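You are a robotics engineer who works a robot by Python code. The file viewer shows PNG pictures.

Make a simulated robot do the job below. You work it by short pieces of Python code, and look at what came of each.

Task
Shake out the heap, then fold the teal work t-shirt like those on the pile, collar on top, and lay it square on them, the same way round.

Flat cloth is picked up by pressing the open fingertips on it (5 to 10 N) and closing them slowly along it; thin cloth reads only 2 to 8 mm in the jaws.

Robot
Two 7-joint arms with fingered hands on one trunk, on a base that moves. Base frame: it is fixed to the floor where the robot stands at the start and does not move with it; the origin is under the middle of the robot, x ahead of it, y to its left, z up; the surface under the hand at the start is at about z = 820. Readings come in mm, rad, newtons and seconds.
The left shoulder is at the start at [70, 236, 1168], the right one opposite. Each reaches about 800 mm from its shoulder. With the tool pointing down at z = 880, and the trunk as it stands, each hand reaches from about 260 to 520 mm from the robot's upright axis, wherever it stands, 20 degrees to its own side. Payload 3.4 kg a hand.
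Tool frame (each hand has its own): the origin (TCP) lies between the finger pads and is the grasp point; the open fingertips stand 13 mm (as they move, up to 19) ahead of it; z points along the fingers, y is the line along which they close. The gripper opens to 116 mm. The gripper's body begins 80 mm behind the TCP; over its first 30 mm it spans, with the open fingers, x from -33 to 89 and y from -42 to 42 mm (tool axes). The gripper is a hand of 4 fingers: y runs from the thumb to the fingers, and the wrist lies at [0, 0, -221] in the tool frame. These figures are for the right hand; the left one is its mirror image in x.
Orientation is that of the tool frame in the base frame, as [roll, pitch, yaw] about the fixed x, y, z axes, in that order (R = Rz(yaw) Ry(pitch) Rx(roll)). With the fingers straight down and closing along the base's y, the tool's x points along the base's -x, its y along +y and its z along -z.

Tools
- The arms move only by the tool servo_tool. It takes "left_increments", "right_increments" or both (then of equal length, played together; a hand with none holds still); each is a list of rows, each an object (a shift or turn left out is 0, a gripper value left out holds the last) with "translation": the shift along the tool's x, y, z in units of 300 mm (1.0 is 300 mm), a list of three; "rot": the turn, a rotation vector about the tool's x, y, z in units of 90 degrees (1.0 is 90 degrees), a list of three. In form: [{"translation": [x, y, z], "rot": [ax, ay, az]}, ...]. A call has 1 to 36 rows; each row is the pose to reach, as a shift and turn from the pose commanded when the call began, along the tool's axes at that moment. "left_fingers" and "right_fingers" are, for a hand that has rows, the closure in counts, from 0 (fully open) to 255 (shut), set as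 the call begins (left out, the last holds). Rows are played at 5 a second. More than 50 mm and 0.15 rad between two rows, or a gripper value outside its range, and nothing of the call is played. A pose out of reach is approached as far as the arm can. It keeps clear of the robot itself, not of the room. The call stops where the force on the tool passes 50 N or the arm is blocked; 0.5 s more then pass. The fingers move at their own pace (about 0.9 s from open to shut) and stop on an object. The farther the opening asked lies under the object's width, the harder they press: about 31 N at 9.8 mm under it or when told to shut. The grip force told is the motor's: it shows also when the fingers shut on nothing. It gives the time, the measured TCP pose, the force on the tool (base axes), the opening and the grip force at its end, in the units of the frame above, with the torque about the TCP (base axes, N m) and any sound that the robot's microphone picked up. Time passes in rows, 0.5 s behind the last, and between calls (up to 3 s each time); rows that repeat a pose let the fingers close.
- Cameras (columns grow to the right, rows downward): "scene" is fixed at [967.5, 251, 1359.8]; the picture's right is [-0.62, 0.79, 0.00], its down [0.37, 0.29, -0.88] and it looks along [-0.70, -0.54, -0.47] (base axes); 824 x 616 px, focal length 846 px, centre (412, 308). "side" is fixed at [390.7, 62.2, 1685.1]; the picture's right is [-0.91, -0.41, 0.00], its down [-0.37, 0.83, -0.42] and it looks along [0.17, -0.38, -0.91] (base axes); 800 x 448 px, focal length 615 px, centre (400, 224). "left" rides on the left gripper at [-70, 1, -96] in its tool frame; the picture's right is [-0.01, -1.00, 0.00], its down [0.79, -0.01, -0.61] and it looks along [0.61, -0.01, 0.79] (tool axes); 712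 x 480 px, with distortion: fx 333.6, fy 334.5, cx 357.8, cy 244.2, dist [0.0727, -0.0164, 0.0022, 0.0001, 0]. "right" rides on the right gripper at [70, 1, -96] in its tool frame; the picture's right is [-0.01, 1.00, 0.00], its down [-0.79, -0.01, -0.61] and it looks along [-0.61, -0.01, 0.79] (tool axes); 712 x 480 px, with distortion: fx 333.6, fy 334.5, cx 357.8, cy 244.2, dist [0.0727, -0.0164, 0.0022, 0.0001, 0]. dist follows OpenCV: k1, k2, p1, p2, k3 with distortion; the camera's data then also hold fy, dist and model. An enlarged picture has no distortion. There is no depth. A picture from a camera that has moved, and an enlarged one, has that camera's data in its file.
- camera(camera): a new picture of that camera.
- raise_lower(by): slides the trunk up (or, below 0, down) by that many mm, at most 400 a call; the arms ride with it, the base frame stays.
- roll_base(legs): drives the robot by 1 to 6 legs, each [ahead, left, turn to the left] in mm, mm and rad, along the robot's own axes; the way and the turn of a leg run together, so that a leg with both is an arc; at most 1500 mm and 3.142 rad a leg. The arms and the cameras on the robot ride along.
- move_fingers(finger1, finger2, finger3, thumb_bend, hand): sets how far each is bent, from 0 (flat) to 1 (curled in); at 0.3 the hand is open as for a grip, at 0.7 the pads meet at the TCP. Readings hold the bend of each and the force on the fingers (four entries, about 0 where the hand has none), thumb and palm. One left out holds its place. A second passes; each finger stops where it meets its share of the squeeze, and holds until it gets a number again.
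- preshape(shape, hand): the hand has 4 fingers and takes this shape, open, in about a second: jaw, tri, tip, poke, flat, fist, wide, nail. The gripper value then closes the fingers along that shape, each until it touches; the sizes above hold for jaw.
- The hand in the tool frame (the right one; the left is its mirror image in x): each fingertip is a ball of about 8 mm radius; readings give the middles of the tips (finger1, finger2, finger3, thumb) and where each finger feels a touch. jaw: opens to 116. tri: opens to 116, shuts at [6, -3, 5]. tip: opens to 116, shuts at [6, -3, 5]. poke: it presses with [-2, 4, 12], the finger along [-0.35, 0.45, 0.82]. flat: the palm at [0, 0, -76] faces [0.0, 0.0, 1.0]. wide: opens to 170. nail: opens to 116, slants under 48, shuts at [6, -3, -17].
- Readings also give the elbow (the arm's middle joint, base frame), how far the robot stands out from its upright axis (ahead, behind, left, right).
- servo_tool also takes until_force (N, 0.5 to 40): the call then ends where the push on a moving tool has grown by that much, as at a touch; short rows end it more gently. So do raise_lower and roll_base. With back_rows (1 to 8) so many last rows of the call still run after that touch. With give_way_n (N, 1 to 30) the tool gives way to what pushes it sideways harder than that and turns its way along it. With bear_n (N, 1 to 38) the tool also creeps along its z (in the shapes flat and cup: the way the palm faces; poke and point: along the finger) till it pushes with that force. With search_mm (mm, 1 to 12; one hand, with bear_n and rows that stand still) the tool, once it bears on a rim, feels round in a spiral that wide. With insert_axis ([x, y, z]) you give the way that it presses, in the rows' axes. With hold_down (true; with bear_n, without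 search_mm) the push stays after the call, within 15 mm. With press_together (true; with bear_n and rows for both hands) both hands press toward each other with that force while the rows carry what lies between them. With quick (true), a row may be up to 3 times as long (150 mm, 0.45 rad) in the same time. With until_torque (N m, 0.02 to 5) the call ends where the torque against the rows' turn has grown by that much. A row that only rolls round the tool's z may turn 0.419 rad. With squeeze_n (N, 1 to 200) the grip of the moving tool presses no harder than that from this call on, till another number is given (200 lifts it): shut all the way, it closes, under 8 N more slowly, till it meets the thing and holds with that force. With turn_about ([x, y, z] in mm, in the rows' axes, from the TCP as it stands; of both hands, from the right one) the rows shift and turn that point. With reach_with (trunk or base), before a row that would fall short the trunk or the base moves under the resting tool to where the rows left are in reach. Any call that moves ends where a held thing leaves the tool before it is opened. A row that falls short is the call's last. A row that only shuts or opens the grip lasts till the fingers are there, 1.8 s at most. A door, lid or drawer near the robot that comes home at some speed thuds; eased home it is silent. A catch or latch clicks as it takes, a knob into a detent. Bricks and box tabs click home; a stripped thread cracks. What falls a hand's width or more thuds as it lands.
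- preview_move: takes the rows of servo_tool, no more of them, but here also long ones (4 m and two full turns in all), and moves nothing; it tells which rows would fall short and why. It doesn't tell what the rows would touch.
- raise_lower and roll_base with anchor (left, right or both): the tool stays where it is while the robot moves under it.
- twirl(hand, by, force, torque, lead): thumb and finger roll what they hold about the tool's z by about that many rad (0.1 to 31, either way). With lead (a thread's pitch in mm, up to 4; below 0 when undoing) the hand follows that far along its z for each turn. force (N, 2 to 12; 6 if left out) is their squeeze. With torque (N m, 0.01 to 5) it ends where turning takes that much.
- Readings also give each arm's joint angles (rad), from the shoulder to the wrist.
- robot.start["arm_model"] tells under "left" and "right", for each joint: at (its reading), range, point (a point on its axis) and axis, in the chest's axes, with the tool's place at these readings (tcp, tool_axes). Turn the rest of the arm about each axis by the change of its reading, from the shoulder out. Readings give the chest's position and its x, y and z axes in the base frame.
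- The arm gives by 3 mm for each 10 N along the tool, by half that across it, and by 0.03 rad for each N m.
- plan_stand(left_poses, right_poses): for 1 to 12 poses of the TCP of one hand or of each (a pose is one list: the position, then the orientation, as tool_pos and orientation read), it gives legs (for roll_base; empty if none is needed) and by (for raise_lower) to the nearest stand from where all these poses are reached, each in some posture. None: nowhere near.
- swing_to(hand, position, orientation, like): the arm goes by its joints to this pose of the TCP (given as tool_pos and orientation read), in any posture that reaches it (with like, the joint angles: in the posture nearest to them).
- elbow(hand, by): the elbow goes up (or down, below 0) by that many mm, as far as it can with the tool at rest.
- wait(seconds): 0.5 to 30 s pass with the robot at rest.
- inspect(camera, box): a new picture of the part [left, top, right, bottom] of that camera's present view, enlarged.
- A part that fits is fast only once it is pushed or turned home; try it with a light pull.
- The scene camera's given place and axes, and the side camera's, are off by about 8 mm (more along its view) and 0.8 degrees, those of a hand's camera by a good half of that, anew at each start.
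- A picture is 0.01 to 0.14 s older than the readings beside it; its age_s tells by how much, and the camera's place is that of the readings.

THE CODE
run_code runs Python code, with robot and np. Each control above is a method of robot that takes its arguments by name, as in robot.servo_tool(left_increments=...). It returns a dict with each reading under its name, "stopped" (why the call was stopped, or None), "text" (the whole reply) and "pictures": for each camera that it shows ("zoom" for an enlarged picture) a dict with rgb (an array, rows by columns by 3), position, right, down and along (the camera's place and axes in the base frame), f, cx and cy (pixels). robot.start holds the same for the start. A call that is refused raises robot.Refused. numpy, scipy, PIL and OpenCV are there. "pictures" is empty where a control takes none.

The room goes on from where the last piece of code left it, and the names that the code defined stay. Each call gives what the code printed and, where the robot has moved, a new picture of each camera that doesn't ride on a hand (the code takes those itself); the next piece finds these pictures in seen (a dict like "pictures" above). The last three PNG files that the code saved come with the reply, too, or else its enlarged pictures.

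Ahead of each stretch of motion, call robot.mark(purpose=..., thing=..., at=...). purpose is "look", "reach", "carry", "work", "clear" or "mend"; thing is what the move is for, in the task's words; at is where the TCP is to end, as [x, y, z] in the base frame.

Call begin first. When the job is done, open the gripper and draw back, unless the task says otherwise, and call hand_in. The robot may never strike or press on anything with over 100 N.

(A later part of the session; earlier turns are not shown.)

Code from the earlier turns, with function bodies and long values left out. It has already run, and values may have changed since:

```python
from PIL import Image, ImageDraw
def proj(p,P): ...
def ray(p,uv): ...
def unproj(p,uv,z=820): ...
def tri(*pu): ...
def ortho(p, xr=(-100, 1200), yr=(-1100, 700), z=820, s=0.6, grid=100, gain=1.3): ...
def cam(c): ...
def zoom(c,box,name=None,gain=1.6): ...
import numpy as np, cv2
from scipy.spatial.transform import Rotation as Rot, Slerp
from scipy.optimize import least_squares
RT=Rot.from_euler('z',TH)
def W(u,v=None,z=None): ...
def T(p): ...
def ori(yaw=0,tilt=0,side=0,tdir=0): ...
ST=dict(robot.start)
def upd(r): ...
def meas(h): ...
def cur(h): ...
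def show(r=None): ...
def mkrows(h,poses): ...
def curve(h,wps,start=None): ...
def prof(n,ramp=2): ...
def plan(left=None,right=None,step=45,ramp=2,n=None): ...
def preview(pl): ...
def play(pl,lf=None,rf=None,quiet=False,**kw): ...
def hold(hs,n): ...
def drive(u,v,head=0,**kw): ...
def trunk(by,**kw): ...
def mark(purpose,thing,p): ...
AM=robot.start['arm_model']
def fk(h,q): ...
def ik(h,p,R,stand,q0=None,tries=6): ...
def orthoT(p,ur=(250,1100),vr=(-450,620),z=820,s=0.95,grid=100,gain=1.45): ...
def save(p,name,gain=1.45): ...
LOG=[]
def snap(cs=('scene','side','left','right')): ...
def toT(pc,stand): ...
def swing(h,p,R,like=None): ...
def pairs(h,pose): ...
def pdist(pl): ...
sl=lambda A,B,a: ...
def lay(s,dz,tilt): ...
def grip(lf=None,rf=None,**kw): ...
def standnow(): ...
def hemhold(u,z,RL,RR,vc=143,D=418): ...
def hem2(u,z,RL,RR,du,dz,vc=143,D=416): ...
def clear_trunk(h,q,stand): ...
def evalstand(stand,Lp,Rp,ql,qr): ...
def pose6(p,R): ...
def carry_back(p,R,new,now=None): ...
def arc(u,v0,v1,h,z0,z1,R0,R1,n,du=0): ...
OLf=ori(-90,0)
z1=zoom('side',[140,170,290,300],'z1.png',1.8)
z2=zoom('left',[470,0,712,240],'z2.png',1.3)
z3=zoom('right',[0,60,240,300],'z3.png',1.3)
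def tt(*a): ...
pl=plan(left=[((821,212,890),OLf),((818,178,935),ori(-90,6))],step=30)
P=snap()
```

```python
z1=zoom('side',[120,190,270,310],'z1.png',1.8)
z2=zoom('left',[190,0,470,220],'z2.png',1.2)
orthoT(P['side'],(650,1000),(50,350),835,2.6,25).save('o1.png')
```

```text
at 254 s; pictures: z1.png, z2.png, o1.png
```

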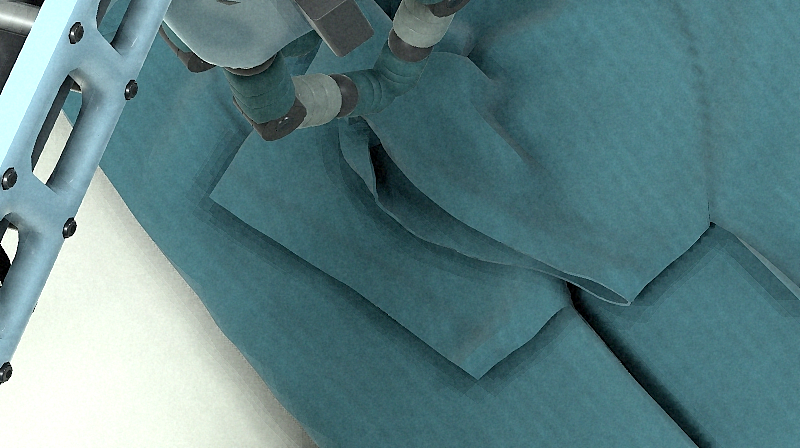

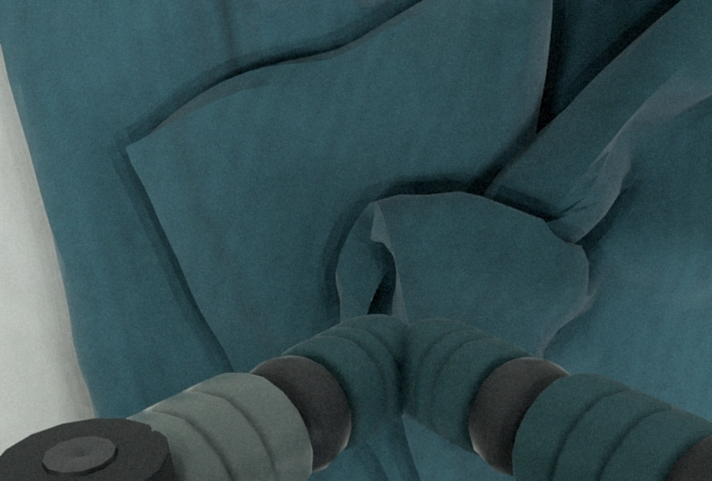

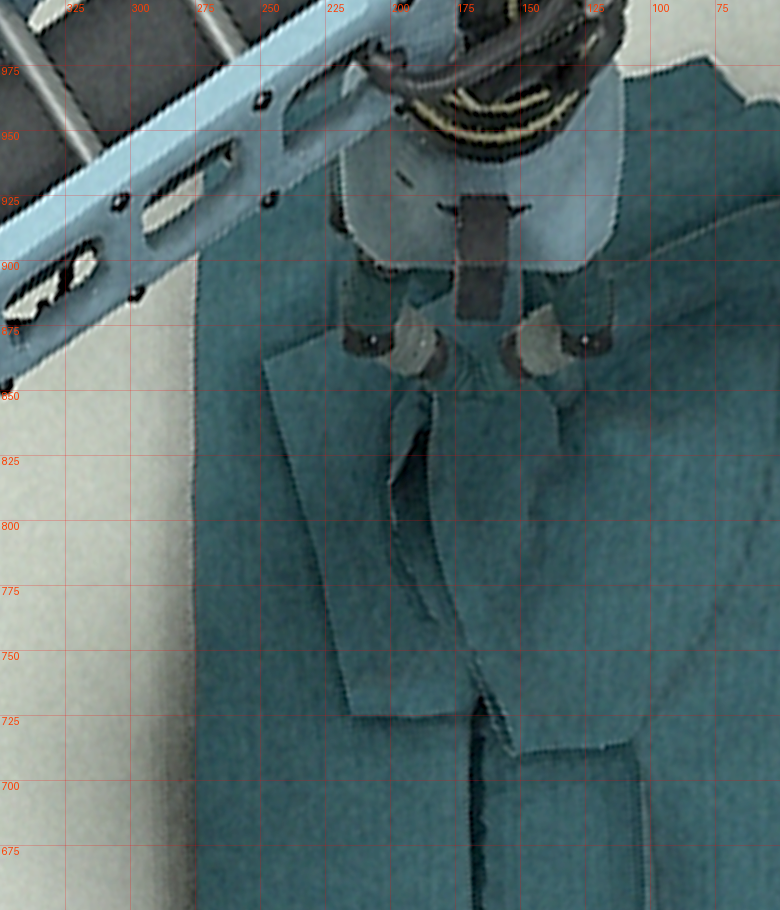

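```python
for a in [(-90,30,0,0),(-110,30,0,-20),(110,30,0,20),(0,30,0,0),(0,0,20,0)]:
    print(a,(RT.inv()*ori(*a)).as_matrix().T.round(2).tolist())
orthoT(P['right'],(800,1020),(-40,240),828,3,20,gain=1.2).save('o1.png')
orthoT(P['side'],(800,1020),(-40,240),828,3,20).save('o2.png')
print({k:v for k,v in ST.items() if 'stand' in k or 'out' in k or 'chest' in k})
```

```text
(-90, 30, 0, 0) [[-0.87, -0.0, -0.5], [-0.0, 1.0, -0.0], [0.5, -0.0, -0.87]]
(-110, 30, 0, -20) [[-0.81, 0.3, -0.5], [0.34, 0.94, -0.0], [0.47, -0.17, -0.87]]
(110, 30, 0, 20) [[0.81, 0.3, 0.5], [0.34, -0.94, -0.0], [0.47, 0.17, -0.87]]
(0, 30, 0, 0) [[-0.0, -1.0, 0.0], [-0.87, -0.0, -0.5], [0.5, 0.0, -0.87]]
(0, 0, 20, 0) [[-0.0, -0.94, -0.34], [-1.0, 0.0, 0.0], [0.0, 0.34, -0.94]]
{'stands out': [650.0, 260.0, 340.0, 440.0], 'chest position': [290.9, 21.7, 1131.7], 'chest axes': [[0.9194, -0.3932, -0.0036], [0.3933, 0.9194, 0.0004], [0.0031, -0.0018, 1.0]], "left joints allow a turn about the tool's z of": [2.269, -3.665], "right joints allow a turn about the tool's z of": [3.665, -2.269]}
at 254 s; pictures: o1.png, o2.png
```

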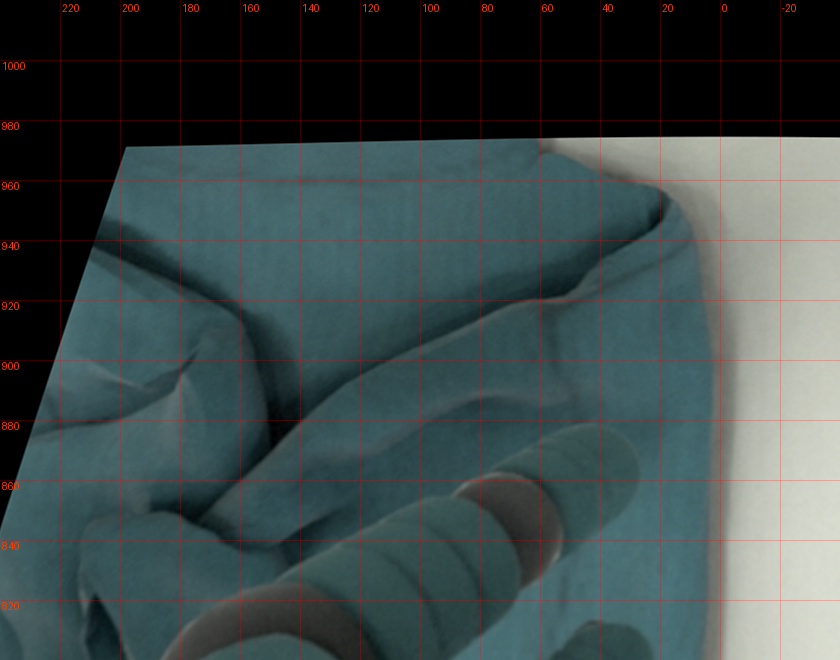

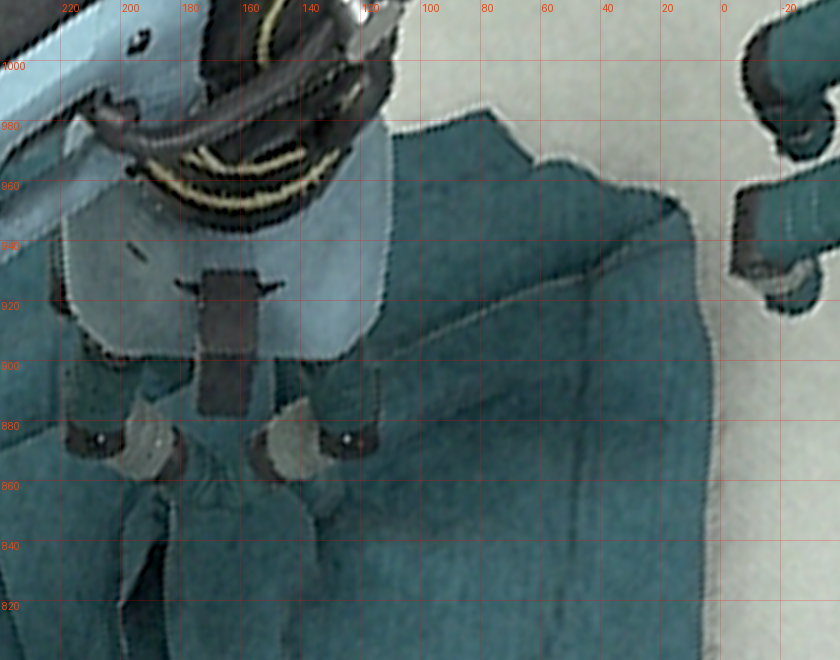

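```python
def RL(t,y=20): return ori(-90-y,t,0,-y)
def RR(t,y=20): return ori(90+y,t,0,y)
def tcpf(h,tip,R):
    Rt=RT.inv()*R; s=19 if h=='right' else -19   # camera-side (near) pair
    return np.array(tip,float)-Rt.apply([s,0,5])
print((RT.inv()*RR(30)).apply([19,0,0]),(RT.inv()*RL(30)).apply([-19,0,0]))
ql=ST['left_joint angles'];qr=ST['right_joint angles']
Lp=[(tcpf('left',(945,265,828),RL(30)),RL(30))];Rp=[(tcpf('right',(932,14,828),RR(30)),RR(30))]
print(Lp[0][0],Rp[0][0],evalstand((255,129,0,1132),Lp,Rp,ql,qr))
path=[((800,1000),35,15),((640,1100),45,10),((480,1000),60,5),((400,925),70,0),((320,845),80,0)]
for u2 in(-80,-40,0,40,80):
  for cz in(1080,1132,1200,1260):
    Lp=[(tcpf('left',(u+0,246,z),RL(t,y)),RL(t,y)) for (u,z),t,y in path]
    Rp=[(tcpf('right',(u,34,z),RR(t,y)),RR(t,y)) for (u,z),t,y in path]
    w,o=evalstand((u2,135,0,cz),Lp,Rp,ql,qr); print(u2,cz,round(w),[x[1:] for x in o[5:]])
print(AM['right']['range'])
```

```text
[15.46215595  5.62776452  9.5       ] [15.46215595 -5.62776452  9.5       ]
[927.1886125  271.48281488 822.83012702] [914.1886125    7.51718512 822.83012702] (np.float64(40.667279240197786), [('l', 514, 279, np.float64(0.0)), ('r', 503, 270, np.float64(0.0))])
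-80 1080 -126 [(579, 313, np.float64(75.7)), (516, 263, np.float64(0.0)), (306, 163, np.float64(0.0)), (251, 72, np.float64(0.0)), (264, 0, np.float64(22.0))]
-80 1132 -124 [(579, 315, np.float64(73.5)), (501, 263, np.float64(0.0)), (309, 164, np.float64(0.0)), (274, 70, np.float64(0.0)), (306, 29, np.float64(35.3))]
-80 1200 -126 [(579, 313, np.float64(75.5)), (491, 265, np.float64(0.0)), (323, 166, np.float64(0.0)), (321, 80, np.float64(15.8)), (367, 78, np.float64(53.0))]
-80 1260 -132 [(579, 308, np.float64(82.3)), (489, 265, np.float64(0.0)), (349, 167, np.float64(6.1)), (365, 107, np.float64(30.2)), (418, 91, np.float64(69.8))]
-40 1080 -96 [(579, 311, np.float64(45.7)), (480, 241, np.float64(0.0)), (271, 127, np.float64(0.0)), (243, 39, np.float64(16.0)), (248, -34, np.float64(22.9))]
-40 1132 -100 [(579, 314, np.float64(42.6)), (465, 242, np.float64(0.0)), (271, 125, np.float64(0.0)), (248, 30, np.float64(0.0)), (286, -8, np.float64(46.2))]
-40 1200 -113 [(579, 313, np.float64(43.5)), (452, 244, np.float64(0.0)), (289, 125, np.float64(0.0)), (296, 41, np.float64(14.1)), (344, 56, np.float64(60.1))]
-40 1260 -125 [(579, 308, np.float64(49.4)), (451, 243, np.float64(0.0)), (318, 129, np.float64(7.7)), (344, 73, np.float64(30.1)), (404, 76, np.float64(72.4))]
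0 1080 -93 [(579, 309, np.float64(17.0)), (443, 214, np.float64(0.0)), (243, 92, np.float64(5.7)), (243, 3, np.float64(33.5)), (243, -42, np.float64(41.4))]
0 1132 -104 [(579, 312, np.float64(13.0)), (426, 220, np.float64(0.0)), (243, 90, np.float64(4.2)), (243, -4, np.float64(11.3)), (264, -20, np.float64(51.6))]
0 1200 -126 [(579, 313, np.float64(12.8)), (414, 223, np.float64(0.0)), (256, 85, np.float64(0.0)), (279, 9, np.float64(12.0)), (326, 40, np.float64(73.1))]
0 1260 -133 [(579, 308, np.float64(17.7)), (412, 223, np.float64(0.0)), (289, 88, np.float64(8.3)), (328, 48, np.float64(29.8)), (389, 63, np.float64(80.4))]
40 1080 -118 [(564, 302, np.float64(0.0)), (408, 197, np.float64(0.0)), (243, 72, np.float64(31.0)), (243, -39, np.float64(45.1)), (243, -52, np.float64(66.7))]
40 1132 -118 [(558, 304, np.float64(0.0)), (389, 198, np.float64(0.0)), (243, 70, np.float64(31.3)), (243, -45, np.float64(22.4)), (245, -30, np.float64(66.7))]
40 1200 -142 [(557, 304, np.float64(0.0)), (376, 201, np.float64(0.0)), (243, 55, np.float64(14.4)), (258, -20, np.float64(16.9)), (301, 9, np.float64(85.3))]
40 1260 -145 [(563, 303, np.float64(0.0)), (372, 201, np.float64(0.0)), (261, 47, np.float64(7.6)), (309, 26, np.float64(31.1)), (374, 51, np.float64(92.6))]
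80 1080 -144 [(525, 281, np.float64(0.0)), (374, 176, np.float64(0.0)), (243, 44, np.float64(51.9)), (243, -60, np.float64(52.8)), (243, -60, np.float64(91.9))]
80 1132 -138 [(519, 283, np.float64(0.0)), (354, 179, np.float64(0.0)), (243, 38, np.float64(52.9)), (243, -60, np.float64(34.8)), (243, -30, np.float64(87.0))]
80 1200 -149 [(518, 283, np.float64(0.0)), (337, 180, np.float64(0.0)), (243, 19, np.float64(35.8)), (245, -31, np.float64(19.2)), (289, 2, np.float64(97.1))]
80 1260 -160 [(524, 283, np.float64(0.0)), (335, 182, np.float64(0.0)), (243, 8, np.float64(7.1)), (289, 9, np.float64(42.5)), (363, 36, np.float64(107.2))]
[[-1.15192, 2.96706], [-0.40143, 2.56563], [-2.56563, 2.56563], [0.03491, 2.51327], [-2.86234, 2.86234], [-2.00713, 2.00713], [-3.00197, 3.00197]]
at 254 s; pictures: none, as the robot has not moved
```

```python
def tcpf(h,tip,R):
    Rt=RT.inv()*R; s=-19 if h=='right' else 19
    return np.array(tip,float)-Rt.apply([s,0,5])
Lp=[(tcpf('left',(945,265,828),RL(30)),RL(30))];Rp=[(tcpf('right',(932,14,828),RR(30)),RR(30))]
print(Lp[0][0],Rp[0][0],evalstand((255,129,0,1132),Lp,Rp,ql,qr))
for y in(20,35):
 for te in(55,70):
  for u2 in(-120,-60,0):
   for cz in(1000,1080,1160):
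    path=[((600,1100),40),((480,1000),(40+te)/2),((400,925),te-5),((320,845),te)]
    q=qr;o=[]
    for (u,z),t in path:
        R=RR(t,y);p=tcpf('right',(u,34,z),R);e,q=ik('right',p,R,(u2,135,0,cz),q0=q,tries=1)
        _,_,pts=fk('right',q);o.append((int(np.linalg.norm(pts[5]-pts[1])),int(clear_trunk('right',q,(u2,135,0,cz))),int(e)))
    print(y,te,u2,cz,o,q)
```

```text
[958.11292439 260.22728584 841.83012702] [945.11292439  18.77271416 841.83012702] (np.float64(13.379611363289996), [('l', 541, 295, np.float64(0.0)), ('r', 531, 287, np.float64(0.0))])
20 55 -120 1000 [(579, 266, 17), (426, 213, 0), (318, 174, 0), (243, 111, 20)] [ 0.86  0.86 -0.89  2.48 -2.55  1.48 -0.62]
20 55 -120 1080 [(571, 285, 0), (402, 217, 0), (306, 175, 0), (243, 96, 7)] [ 1.65  0.98 -2.02  2.48 -2.83  1.11 -0.01]
20 55 -120 1160 [(547, 290, 0), (391, 217, 0), (316, 174, 0), (279, -2, 24)] [-0.49 -0.37 -0.06  2.34 -2.83  1.01 -2.3 ]
20 55 -60 1000 [(553, 250, 0), (374, 183, 0), (264, 119, 0), (243, 92, 63)] [ 0.77  0.51 -0.76  2.48 -2.59  1.93 -0.72]
20 55 -60 1080 [(516, 255, 0), (344, 186, 0), (251, 120, 0), (243, 71, 54)] [ 1.61  0.77 -2.03  2.48 -2.83  1.34  0.13]
20 55 -60 1160 [(489, 258, 0), (333, 187, 0), (261, 119, 0), (243, 32, 34)] [ 1.96  0.24 -2.54  2.48 -2.83  1.36  0.81]
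20 55 0 1000 [(503, 220, 0), (323, 147, 0), (243, 83, 21), (243, 36, 95)] [ 1.5   0.47 -1.34  2.48 -2.15  1.98 -0.  ]
20 55 0 1080 [(463, 223, 0), (289, 145, 0), (243, 102, 37), (243, -34, 84)] [ 1.6   0.15 -2.27  2.48 -2.83  1.96  0.68]
20 55 0 1160 [(434, 225, 0), (276, 146, 0), (243, 93, 31), (243, -27, 44)] [ 1.74 -0.   -2.54  2.48 -2.83  1.73  0.99]
20 70 -120 1000 [(579, 266, 17), (400, 204, 0), (274, 145, 0), (243, 107, 48)] [ 1.66  1.   -1.84  2.48 -2.83  1.11 -0.05]
20 70 -120 1080 [(571, 285, 0), (378, 208, 0), (274, 144, 0), (243, -24, 10)] [-0.57 -0.37 -0.18  2.48 -2.83  0.86 -2.3 ]
20 70 -120 1160 [(547, 290, 0), (372, 208, 0), (301, 83, 18), (289, 16, 0)] [-0.6  -0.14 -0.19  2.3  -2.83  0.59 -2.13]
20 70 -60 1000 [(553, 250, 0), (344, 176, 0), (243, 108, 20), (243, 16, 88)] [ 2.03  0.07 -2.4   2.48 -2.83  1.84  0.94]
20 70 -60 1080 [(516, 255, 0), (321, 180, 0), (243, 110, 23), (243, -16, 42)] [-0.83 -0.15 -0.31  2.48 -2.83  0.43 -2.23]
20 70 -60 1160 [(489, 258, 0), (313, 180, 0), (251, -22, 19), (256, -7, 0)] [-0.88 -0.17 -0.22  2.43 -2.69  0.48 -2.36]
20 70 0 1000 [(503, 220, 0), (294, 128, 0), (243, 83, 61), (243, -60, 106)] [ 2.15 -0.37 -2.18  2.48 -2.21  1.98  1.28]
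20 70 0 1080 [(463, 223, 0), (264, 127, 0), (243, 92, 72), (243, -39, 68)] [ 1.91 -0.37 -2.54  2.48 -2.61  1.98  1.36]
20 70 0 1160 [(434, 225, 0), (256, 127, 0), (243, 37, 49), (243, -34, 55)] [ 1.68 -0.12 -2.54  2.48 -2.83  1.98  1.09]
35 55 -120 1000 [(579, 271, 23), (438, 230, 0), (330, 192, 0), (243, 127, 11)] [ 0.85  1.12 -0.86  2.48 -2.27  1.05 -0.88]
35 55 -120 1080 [(579, 291, 1), (414, 230, 0), (318, 191, 0), (245, 112, 0)] [ 1.35  1.21 -1.73  2.47 -2.75  0.77 -0.45]
35 55 -120 1160 [(558, 302, 0), (404, 231, 0), (328, 190, 0), (284, 111, 0)] [ 0.11  0.93 -0.71  2.32 -2.83  0.78 -1.03]
35 55 -60 1000 [(562, 262, 0), (383, 202, 0), (274, 141, 0), (243, 127, 56)] [ 0.54  0.84 -0.44  2.48 -2.11  1.41 -1.12]
35 55 -60 1080 [(527, 269, 0), (356, 203, 0), (261, 142, 0), (243, 109, 45)] [ 0.01  0.9  -0.41  2.48 -2.46  0.96 -1.27]
35 55 -60 1160 [(500, 270, 0), (344, 202, 0), (271, 141, 0), (243, 56, 2)] [-0.45  0.58 -0.31  2.48 -2.83  0.87 -1.52]
35 55 0 1000 [(512, 235, 0), (330, 164, 0), (243, 102, 16), (243, 119, 97)] [ 0.54  0.48 -0.31  2.48 -2.09  1.89 -1.17]
35 55 0 1080 [(472, 235, 0), (299, 166, 0), (243, 122, 31), (243, 98, 86)] [-0.46  0.95 -0.14  2.48 -2.2   0.58 -1.66]
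35 55 0 1160 [(443, 239, 0), (286, 166, 0), (243, 112, 24), (243, 28, 34)] [-0.75  0.56 -0.26  2.48 -2.83  0.56 -1.67]
35 70 -120 1000 [(579, 271, 23), (414, 223, 0), (289, 173, 0), (243, 128, 28)] [ 0.24  1.11 -0.48  2.48 -2.53  0.66 -1.  ]
35 70 -120 1080 [(579, 291, 1), (578, 307, 129), (578, 332, 207), (245, 12, 0)] [-0.4  -0.08 -0.05  2.47 -2.54  1.06 -2.22]
35 70 -120 1160 [(558, 302, 0), (387, 224, 0), (313, 175, 0), (296, 100, 0)] [-0.33  0.68 -0.38  2.27 -2.83  0.42 -1.42]
35 70 -60 1000 [(562, 262, 0), (358, 198, 0), (243, 128, 8), (243, 134, 72)] [-0.21  1.07 -0.1   2.48 -2.07  0.48 -1.55]
35 70 -60 1080 [(527, 269, 0), (333, 197, 0), (243, 128, 8), (243, 66, 35)] [-0.51  0.83 -0.25  2.48 -2.83  0.34 -1.32]
35 70 -60 1160 [(500, 270, 0), (328, 197, 0), (258, 116, 0), (261, 53, 0)] [-0.65  0.61 -0.26  2.41 -2.83  0.37 -1.59]
35 70 0 1000 [(512, 235, 0), (304, 149, 0), (243, 122, 51), (243, 102, 107)] [-0.76  0.92  0.09  2.48 -1.01  0.26 -2.97]
35 70 0 1080 [(472, 235, 0), (276, 152, 0), (243, 137, 56), (243, 40, 60)] [-0.88  0.74 -0.19  2.48 -2.83  0.   -1.58]
35 70 0 1160 [(443, 239, 0), (269, 152, 0), (243, 88, 29), (243, 27, 5)] [-0.94  0.58 -0.22  2.48 -2.83  0.2  -1.74]
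at 254 s; pictures: none, as the robot has not moved
```

```python
bs=np.array([T([*s['robot x, y, heading'][:2],0])[:2] for s,_ in LOG]).round()
print(np.unique(bs,axis=0))
orthoT(P['scene'],(-1600,500),(-1500,900),0,0.4,200).save('o1.png')
orthoT(P['side'],(-700,700),(-1300,700),0,0.45,200).save('o2.png')
for y in(25,):
 for te in(40,50):
  for u2 in(-160,-120,-80):
   for cz in(1100,1160,1220):
    path=[((620,1090),45),((480,1000),(45+te)/2),((400,925),te),((320,845),te)]
    q=qr;o=[]
    for (u,z),t in path:
        R=RR(t,y);p=tcpf('right',(u,34,z),R);e,q=ik('right',p,R,(u2,135,0,cz),q0=q,tries=1)
        _,_,pts=fk('right',q);o.append((int(np.linalg.norm(pts[5]-pts[1])),int(clear_trunk('right',q,(u2,135,0,cz))),int(e)))
    print(y,te,u2,cz,o,q)
```

```text
[[ -1.  -4.]
 [ 42. 146.]
 [ 75. 153.]
 [ 76. 153.]
 [137. -42.]
 [140. 338.]
 [187. 158.]
 [255. 129.]]
25 40 -160 1100 [(579, 302, 16), (456, 247, 0), (378, 210, 0), (309, 172, 0)] [ 1.51  0.93 -1.76  2.22 -2.36  1.01 -0.47]
25 40 -160 1160 [(579, 310, 7), (449, 248, 0), (380, 210, 0), (328, 173, 0)] [ 1.39  0.89 -1.83  2.14 -2.55  0.93 -0.39]
25 40 -160 1220 [(579, 315, 1), (451, 249, 0), (393, 210, 0), (356, 168, 0)] [ 1.17  0.85 -1.77  2.02 -2.72  0.87 -0.38]
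25 40 -120 1100 [(564, 294, 0), (416, 226, 0), (340, 191, 0), (271, 132, 0)] [ 1.42  0.99 -1.7   2.37 -2.44  1.1  -0.42]
25 40 -120 1160 [(550, 298, 0), (410, 228, 0), (342, 190, 0), (291, 132, 0)] [ 1.24  0.96 -1.72  2.29 -2.65  1.04 -0.38]
25 40 -120 1220 [(542, 299, 0), (412, 227, 0), (356, 189, 0), (323, 133, 0)] [ 1.07  0.91 -1.73  2.16 -2.83  0.96 -0.35]
25 40 -80 1100 [(527, 275, 0), (378, 206, 0), (301, 173, 0), (243, 101, 6)] [ 0.7   0.93 -1.03  2.48 -2.57  1.39 -0.67]
25 40 -80 1160 [(511, 276, 0), (372, 208, 0), (304, 171, 0), (258, 90, 0)] [ 1.25  0.99 -1.81  2.42 -2.74  1.1  -0.28]
25 40 -80 1220 [(503, 278, 0), (372, 207, 0), (321, 172, 0), (296, 103, 9)] [ 1.04  0.95 -1.74  2.27 -2.83  1.02 -0.34]
25 50 -160 1100 [(579, 302, 16), (439, 241, 0), (349, 199, 0), (286, 145, 0)] [ 1.41  1.01 -1.76  2.31 -2.69  0.95 -0.32]
25 50 -160 1160 [(579, 310, 7), (434, 241, 0), (356, 198, 0), (313, 135, 2)] [ 0.49  0.87 -0.98  2.2  -2.83  0.99 -0.77]
25 50 -160 1220 [(579, 315, 1), (438, 242, 0), (374, 195, 0), (349, 93, 11)] [-0.06  0.42 -0.43  2.05 -2.83  0.93 -1.45]
25 50 -120 1100 [(564, 294, 0), (400, 221, 0), (309, 180, 0), (251, 105, 0)] [ 1.25  1.07 -1.65  2.45 -2.77  1.05 -0.32]
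25 50 -120 1160 [(550, 298, 0), (395, 221, 0), (318, 178, 0), (281, 115, 11)] [ 0.26  0.87 -0.8   2.33 -2.83  1.05 -0.87]
25 50 -120 1220 [(542, 299, 0), (398, 220, 0), (337, 175, 0), (321, 38, 15)] [-0.38 -0.05 -0.14  2.17 -2.83  0.98 -2.03]
25 50 -80 1100 [(527, 275, 0), (363, 202, 0), (271, 145, 0), (243, 92, 24)] [ 0.43  0.91 -0.89  2.48 -2.8   1.24 -0.74]
25 50 -80 1160 [(511, 276, 0), (356, 202, 0), (281, 145, 0), (251, 79, 20)] [-0.21  0.63 -0.41  2.45 -2.83  1.09 -1.26]
25 50 -80 1220 [(503, 278, 0), (360, 201, 0), (301, 143, 0), (291, 9, 13)] [-0.61 -0.37 -0.06  2.29 -2.83  0.98 -2.4 ]
at 254 s; pictures: o1.png, o2.png
```

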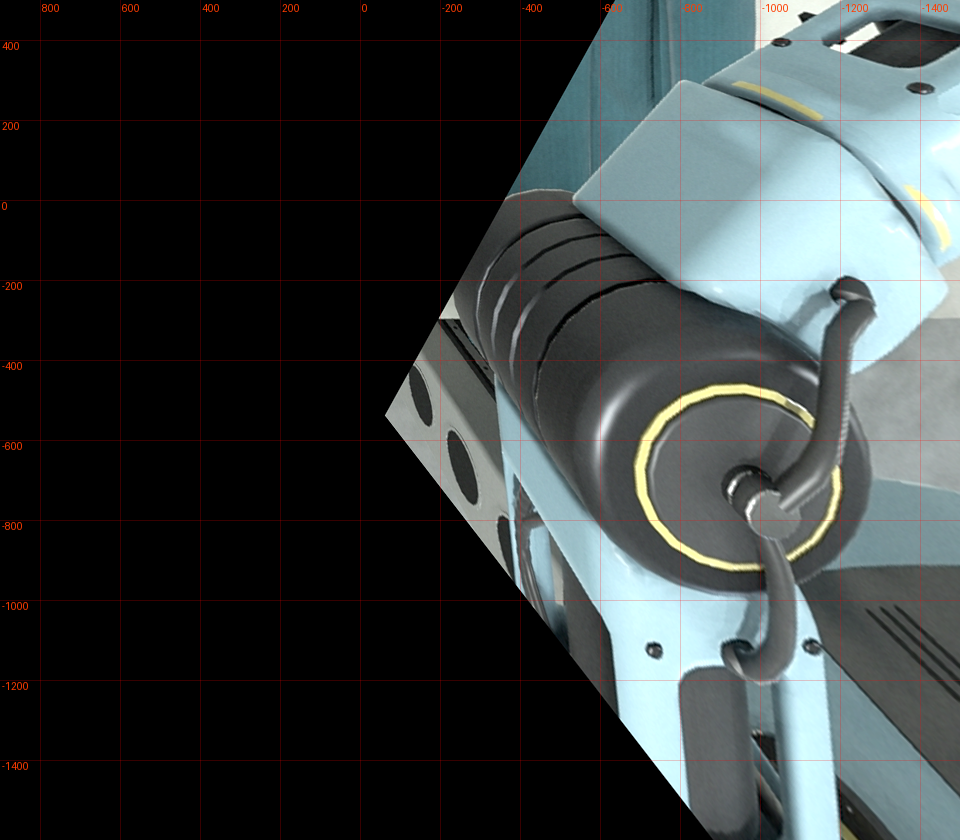

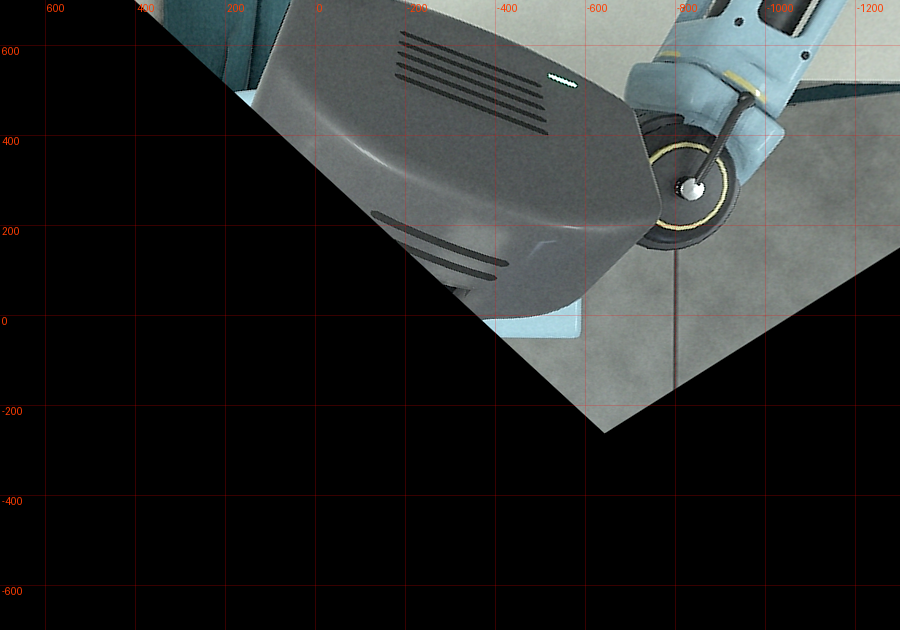

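```python
sp=robot.start['pictures']; print(sp.keys())
save(sp['scene'],'s0.png')
orthoT(sp['scene'],(-2200,500),(-2600,900),0,0.27,200).save('o1.png')
# which logged hand pictures see the floor behind
for i,(s,d) in enumerate(LOG):
    for c in('left','right'):
        if c in d:
            p=d[c]; X=W(-600,130,300); dv=X-np.array(p['position']); 
            if dv@np.array(p['along'])>0:
                uv=proj(p,X[None])[0]
                if 0<uv[0]<712 and 0<uv[1]<480 and (dv@np.array(p['along']))/np.linalg.norm(dv)>0.6: print(i,c,uv.round(),T(p['position']).round(),T([*s['robot x, y, heading'][:2],0])[:2].round())
```

```text
dict_keys(['scene', 'right', 'left', 'side'])
0 left [289. 307.] [ 478.  288. 1248.] [-1. -4.]
1 left [378. 333.] [ 625.  229. 1248.] [ 75. 153.]
17 left [ 73. 148.] [ 467.  534. 1038.] [187. 158.]
17 right [589.  84.] [ 464. -136. 1140.] [187. 158.]
18 left [114. 139.] [538. 531. 936.] [187. 158.]
18 right [534. 247.] [683. -93. 938.] [187. 158.]
28 left [256. 379.] [425. 434. 929.] [ 42. 146.]
29 left [256. 379.] [426. 434. 929.] [ 42. 146.]
30 left [293. 360.] [ 631.  638. 1164.] [ 42. 146.]
30 right [249. 296.] [ 370.  296. 1165.] [ 42. 146.]
31 left [419. 413.] [ 903.  415. 1041.] [140. 338.]
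31 right [400. 357.] [ 496.  279. 1040.] [140. 338.]
32 left [424. 442.] [927. 424. 934.] [140. 338.]
32 right [429. 380.] [468. 364. 934.] [140. 338.]
33 left [420. 443.] [925. 402. 934.] [140. 338.]
33 right [424. 383.] [468. 341. 932.] [140. 338.]
34 right [389. 379.] [468. 223. 942.] [140. 338.]
35 right [383. 379.] [468. 203. 941.] [140. 338.]
36 left [687. 208.] [ 329.   27. 1051.] [140. 338.]
36 right [573. 308.] [ 358. -401. 1053.] [140. 338.]
37 left [327. 355.] [ 495.   13. 1051.] [137. -42.]
37 right [308. 410.] [ 901. -127. 1054.] [137. -42.]
38 left [296. 379.] [455. -66. 933.] [137. -42.]
38 right [305. 444.] [ 927. -109.  934.] [137. -42.]
39 left [336. 377.] [455.  62. 941.] [137. -42.]
40 left [348. 377.] [455. 104. 942.] [137. -42.]
41 left [258. 358.] [ 575.  444. 1082.] [137. -42.]
41 right [184. 358.] [ 736.  200. 1081.] [137. -42.]
42 left [393. 404.] [ 890.  297. 1082.] [255. 129.]
42 right [331. 401.] [ 892.    7. 1080.] [255. 129.]
43 right [344. 439.] [904.  54. 940.] [255. 129.]
44 left [393. 404.] [ 889.  297. 1082.] [255. 129.]
44 right [346. 439.] [904.  64. 942.] [255. 129.]
45 left [399. 405.] [ 894.  336. 1071.] [255. 129.]
46 left [399. 405.] [ 895.  336. 1071.] [255. 129.]
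47 left [399. 405.] [ 894.  336. 1071.] [255. 129.]
48 left [400. 405.] [ 895.  335. 1071.] [255. 129.]
49 left [377. 437.] [891. 230. 940.] [255. 129.]
50 left [375. 436.] [891. 218. 941.] [255. 129.]
51 left [365. 460.] [ 876.  178. 1038.] [255. 129.]
at 254 s; pictures: s0.png, o1.png
```

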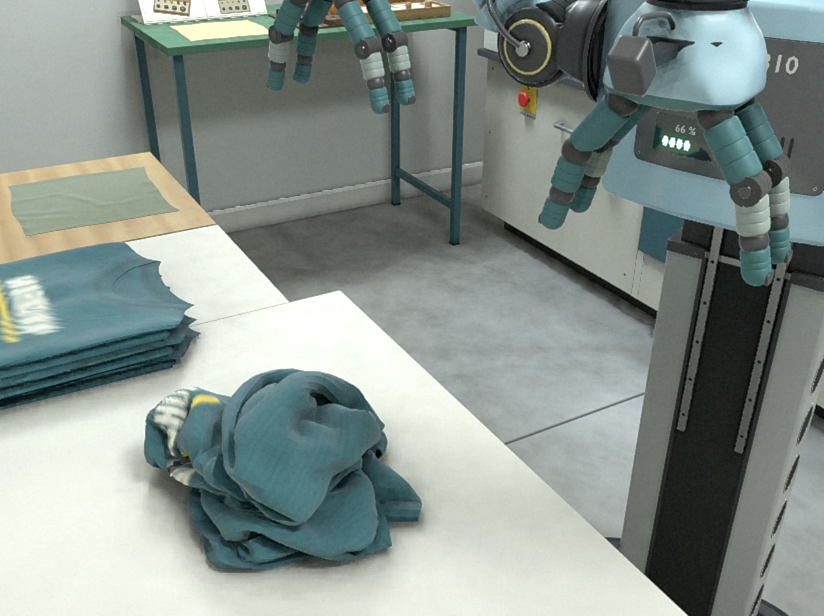

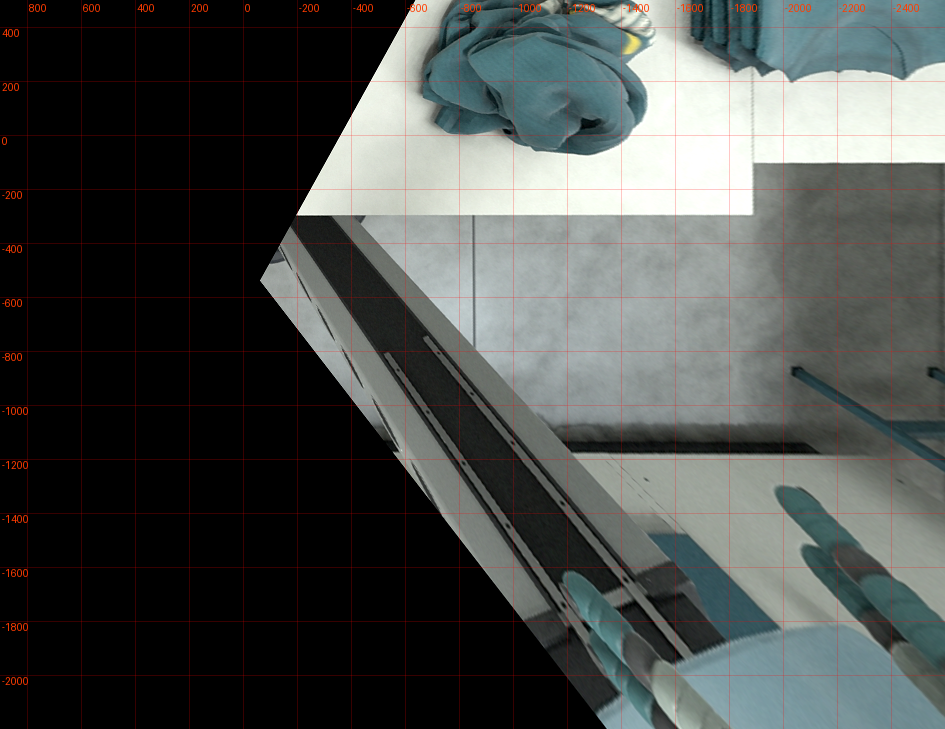

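```python
ims=[Image.fromarray(LOG[i][1][c]['rgb']) for i,c in((30,'right'),(36,'left'),(36,'right'),(17,'left'))]
M=Image.new('RGB',(1424,960))
for k,im in enumerate(ims): M.paste(im,((k%2)*712,(k//2)*480))
M.save('m.png')
M=Image.new('RGB',(1500,560))
for k,(i,c) in enumerate(((30,'right'),(36,'left'),(17,'left'))): M.paste(orthoT(LOG[i][1][c],(-1300,500),(-900,750),0,0.3,200,gain=1.1),(k*500,0))
M.save('m2.png')
```

```text
at 254 s; pictures: m.png, m2.png
```

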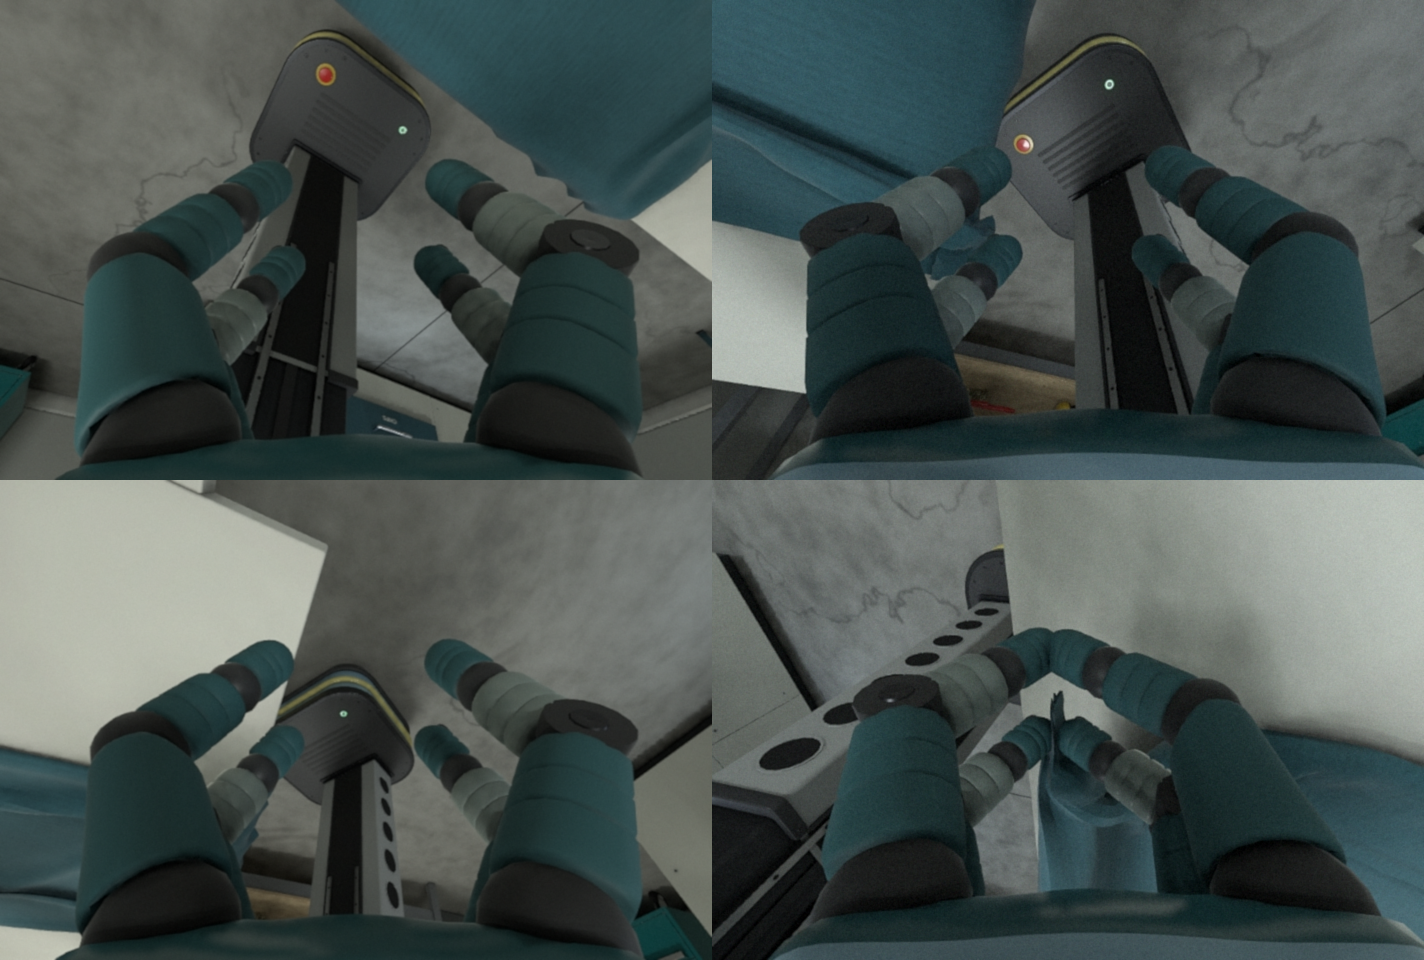

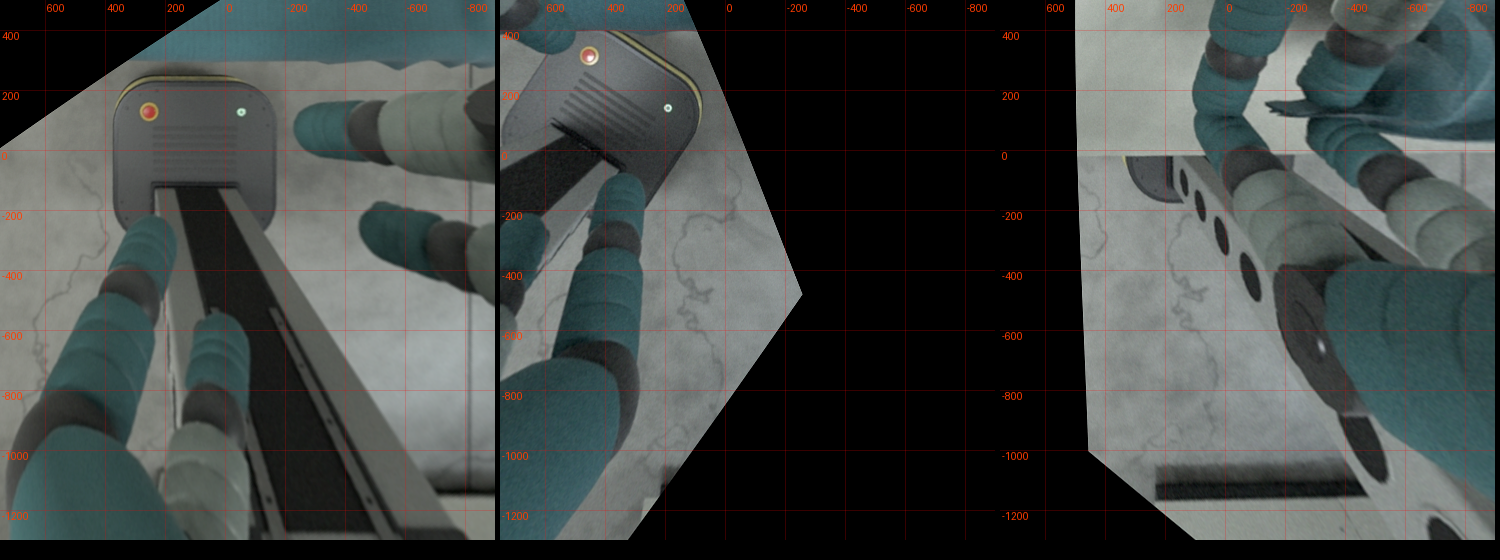

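```python
s0=robot.start; print(s0['chest position'],s0['robot x, y, heading'])
p=sp['scene']
# left/right front edges of the column in the start picture: assume symmetric about the robot's x axis
def ray(p,uv):
    a=unproj(p,np.array(uv,float),0); o=np.array(p['position']); d=np.array(a).ravel()-o; return o,d/np.linalg.norm(d)
for nm,uvA,uvB in [('rail bottoms',(682,430),(740,452)),('front edges',(667,250),(791,283))]:
    oA,dA=ray(p,uvA);oB,dB=ray(p,uvB)
    f=lambda t:np.r_[(oA+t[0]*dA-oB-t[1]*dB)[[0,2]],(oA+t[0]*dA+oB+t[1]*dB)[1]]
    s=least_squares(f,[1000,1000]); print(nm,(oA+s.x[0]*dA).round(),(oB+s.x[1]*dB).round(),s.fun.round(1))
zoom('scene',[560,300,824,616],'z1.png',1.6)
for ax in(310,330,350):
  for cz in(1040,1080,1132):
    print(ax,cz,evalstand((ax,133,0,cz),[((958,244,834),ori(0,0)),((958,244,875),ori(0,0))],[((947,39,834),ori(0,0))],ql,qr))
```

```text
[2.9, -0.9, 1168.3] [-2.2, -3.1, -0.0]
Traceback (most recent call last):
  File "code2", line 22, in unproj
    o,d=ray(p,uv); return o+d*(z-o[2])/d[2]
        ~~~^^^^^^
  File "code121", line 5, in ray
    a=unproj(p,np.array(uv,float),0); o=np.array(p['position']); d=np.array(a).ravel()-o; return o,d/np.linalg.norm(d)
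  File "code2", line 22, in unproj
    o,d=ray(p,uv); return o+d*(z-o[2])/d[2]
        ~~~^^^^^^
  File "code121", line 5, in ray
    a=unproj(p,np.array(uv,float),0); o=np.array(p['position']); d=np.array(a).ravel()-o; return o,d/np.linalg.norm(d)
RecursionError: maximum recursion depth exceeded
at 254 s; pictures: none, as the robot has not moved
```

```python
print({k:(v if k!='rgb' else None) for k,v in P['left'].items()})
def ray(p,uv):
    uv=np.array(uv,float); f=p['f']; fy=p.get('fy',f) or f
    if p.get('dist') is not None:
        K=np.array([[f,0,p['cx']],[0,fy,p['cy']],[0,0,1]]); x,y=cv2.undistortPoints(uv.reshape(1,1,2),K,np.array(p['dist'],float)).ravel()
    else: x,y=(uv[0]-p['cx'])/f,(uv[1]-p['cy'])/fy
    d=x*np.array(p['right'])+y*np.array(p['down'])+np.array(p['along'])
    return np.array(p['position'],float),d/np.linalg.norm(d)
for c in('left','side'):
    X=unproj(P[c],(100,80),820); print(X,proj(P[c],X[None]))
p=sp['scene']
for nm,uvA,uvB in [('rail bottoms',(682,430),(740,452)),('front edges',(667,250),(791,283))]:
    oA,dA=ray(p,uvA);oB,dB=ray(p,uvB)
    f=lambda t:np.r_[(oA+t[0]*dA-oB-t[1]*dB)[[0,2]],(oA+t[0]*dA+oB+t[1]*dB)[1]]
    s=least_squares(f,[1000,1000]); print(nm,(oA+s.x[0]*dA).round(),(oB+s.x[1]*dB).round(),s.fun.round(1))
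zoom('scene',[560,300,824,616],'z1.png',1.6)
for ax in(310,330,350):
  for cz in(1040,1080,1132):
    print(ax,cz,evalstand((ax,133,0,cz),[((958,244,834),ori(0,0)),((958,244,875),ori(0,0))],[((947,39,834),ori(0,0))],ql,qr))
```

```text
{'position': array([ 876.4, -178.4, 1038.1]), 'right': array([-0.3796, -0.9252, -0.0012]), 'down': array([-0.7904,  0.3236,  0.5203]), 'along': array([-0.4809,  0.1984, -0.854 ]), 'f': 333.6, 'cx': 357.8, 'cy': 244.2, 'fy': 334.5, 'dist': array([ 0.0727, -0.0164,  0.0022,  0.0001,  0.    ]), 'model': 'radial', 'age_s': 0.104, 'rgb': None}
[910.74554022 -33.35464084 820.        ] [[99.96164279 79.94784592]]
[1141.16086903 -335.50669107  820.        ] [[100.02009433  79.93955907]]
rail bottoms [ -5. -40. 671.] [ -5.  40. 671.] [ 0.1 -0.1  0. ]
front edges [ 75. -70. 960.] [ 75.  70. 959.] [-0.2  0.3  0. ]
310 1040 (np.float64(-59.0), [('l', 579, 309, np.float64(7.3)), ('l', 579, 308, np.float64(9.0)), ('r', 579, 306, np.float64(2.4))])
310 1080 (np.float64(-57.5), [('l', 579, 309, np.float64(7.5)), ('l', 579, 309, np.float64(7.3)), ('r', 579, 306, np.float64(2.6))])
310 1132 (np.float64(-60.6), [('l', 579, 305, np.float64(10.6)), ('l', 579, 309, np.float64(7.9)), ('r', 579, 302, np.float64(5.7))])
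330 1040 (np.float64(-18.727661858578813), [('l', 571, 308, np.float64(0.0)), ('l', 573, 306, np.float64(0.0)), ('r', 563, 302, np.float64(0.0))])
330 1080 (np.float64(-16.45071878820079), [('l', 571, 307, np.float64(0.0)), ('l', 571, 308, np.float64(0.0)), ('r', 564, 302, np.float64(0.0))])
330 1132 (np.float64(-20.98929055477754), [('l', 575, 305, np.float64(0.0)), ('l', 571, 307, np.float64(0.0)), ('r', 568, 301, np.float64(0.0))])
350 1040 (np.float64(0.24291559912398952), [('l', 552, 298, np.float64(0.0)), ('l', 554, 298, np.float64(0.0)), ('r', 544, 291, np.float64(0.0))])
350 1080 (np.float64(2.831434861309731), [('l', 552, 297, np.float64(0.0)), ('l', 552, 298, np.float64(0.0)), ('r', 544, 291, np.float64(0.0))])
350 1132 (np.float64(-2.223970251928449), [('l', 557, 296, np.float64(0.0)), ('l', 553, 298, np.float64(0.0)), ('r', 549, 290, np.float64(0.0))])
at 254 s; pictures: z1.png
```

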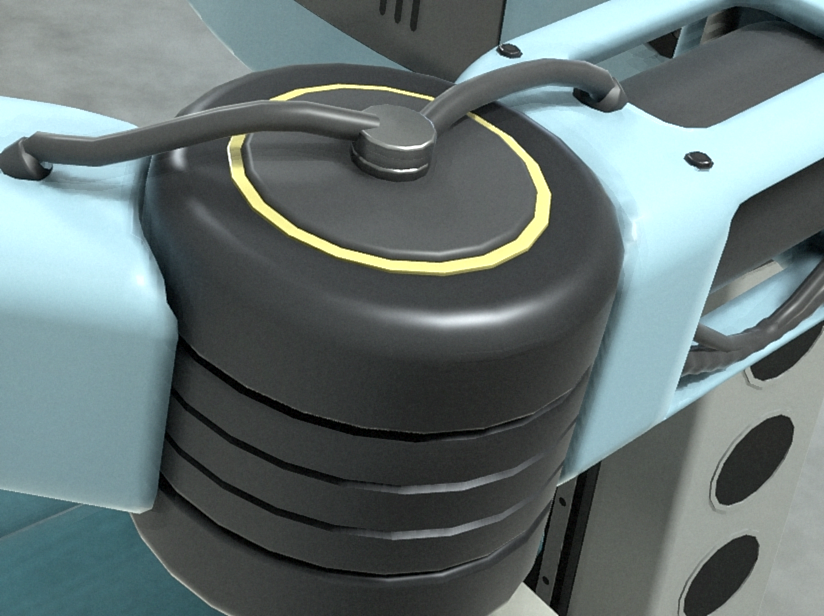

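```python
def inrob(i,c):
    s,d=LOG[i]; x,y,a=s['robot x, y, heading']; R=Rot.from_euler('z',-a); p=dict(d[c])
    p['position']=R.apply(np.array(p['position'])-[x,y,0])
    for k in('right','down','along'): p[k]=R.apply(p[k])
    return p
A,B,C=inrob(30,'right'),inrob(36,'left'),inrob(36,'right')
print([q['position'].round() for q in(A,B,C)],[LOG[i][0]['chest position'][2] for i in(30,36)])
M=Image.new('RGB',(1500,1000))
for k,(q,box) in enumerate(((A,(260,110,400,390)),(B,(330,130,470,410)),(C,(270,230,410,480)))):
    im=Image.fromarray((255*np.clip(q['rgb']/255*2.2,0,1)**0.8).astype(np.uint8)).crop(box); M.paste(im.resize((int(im.width*3.5),int(im.height*3.5)),Image.LANCZOS),(k*500,0))
M.save('m.png')
```

```text
[array([ 328.,  150., 1165.]), array([ 330., -153., 1051.]), array([ 592., -492., 1053.])] [1258.0, 1132.4]
at 254 s; pictures: m.png
```

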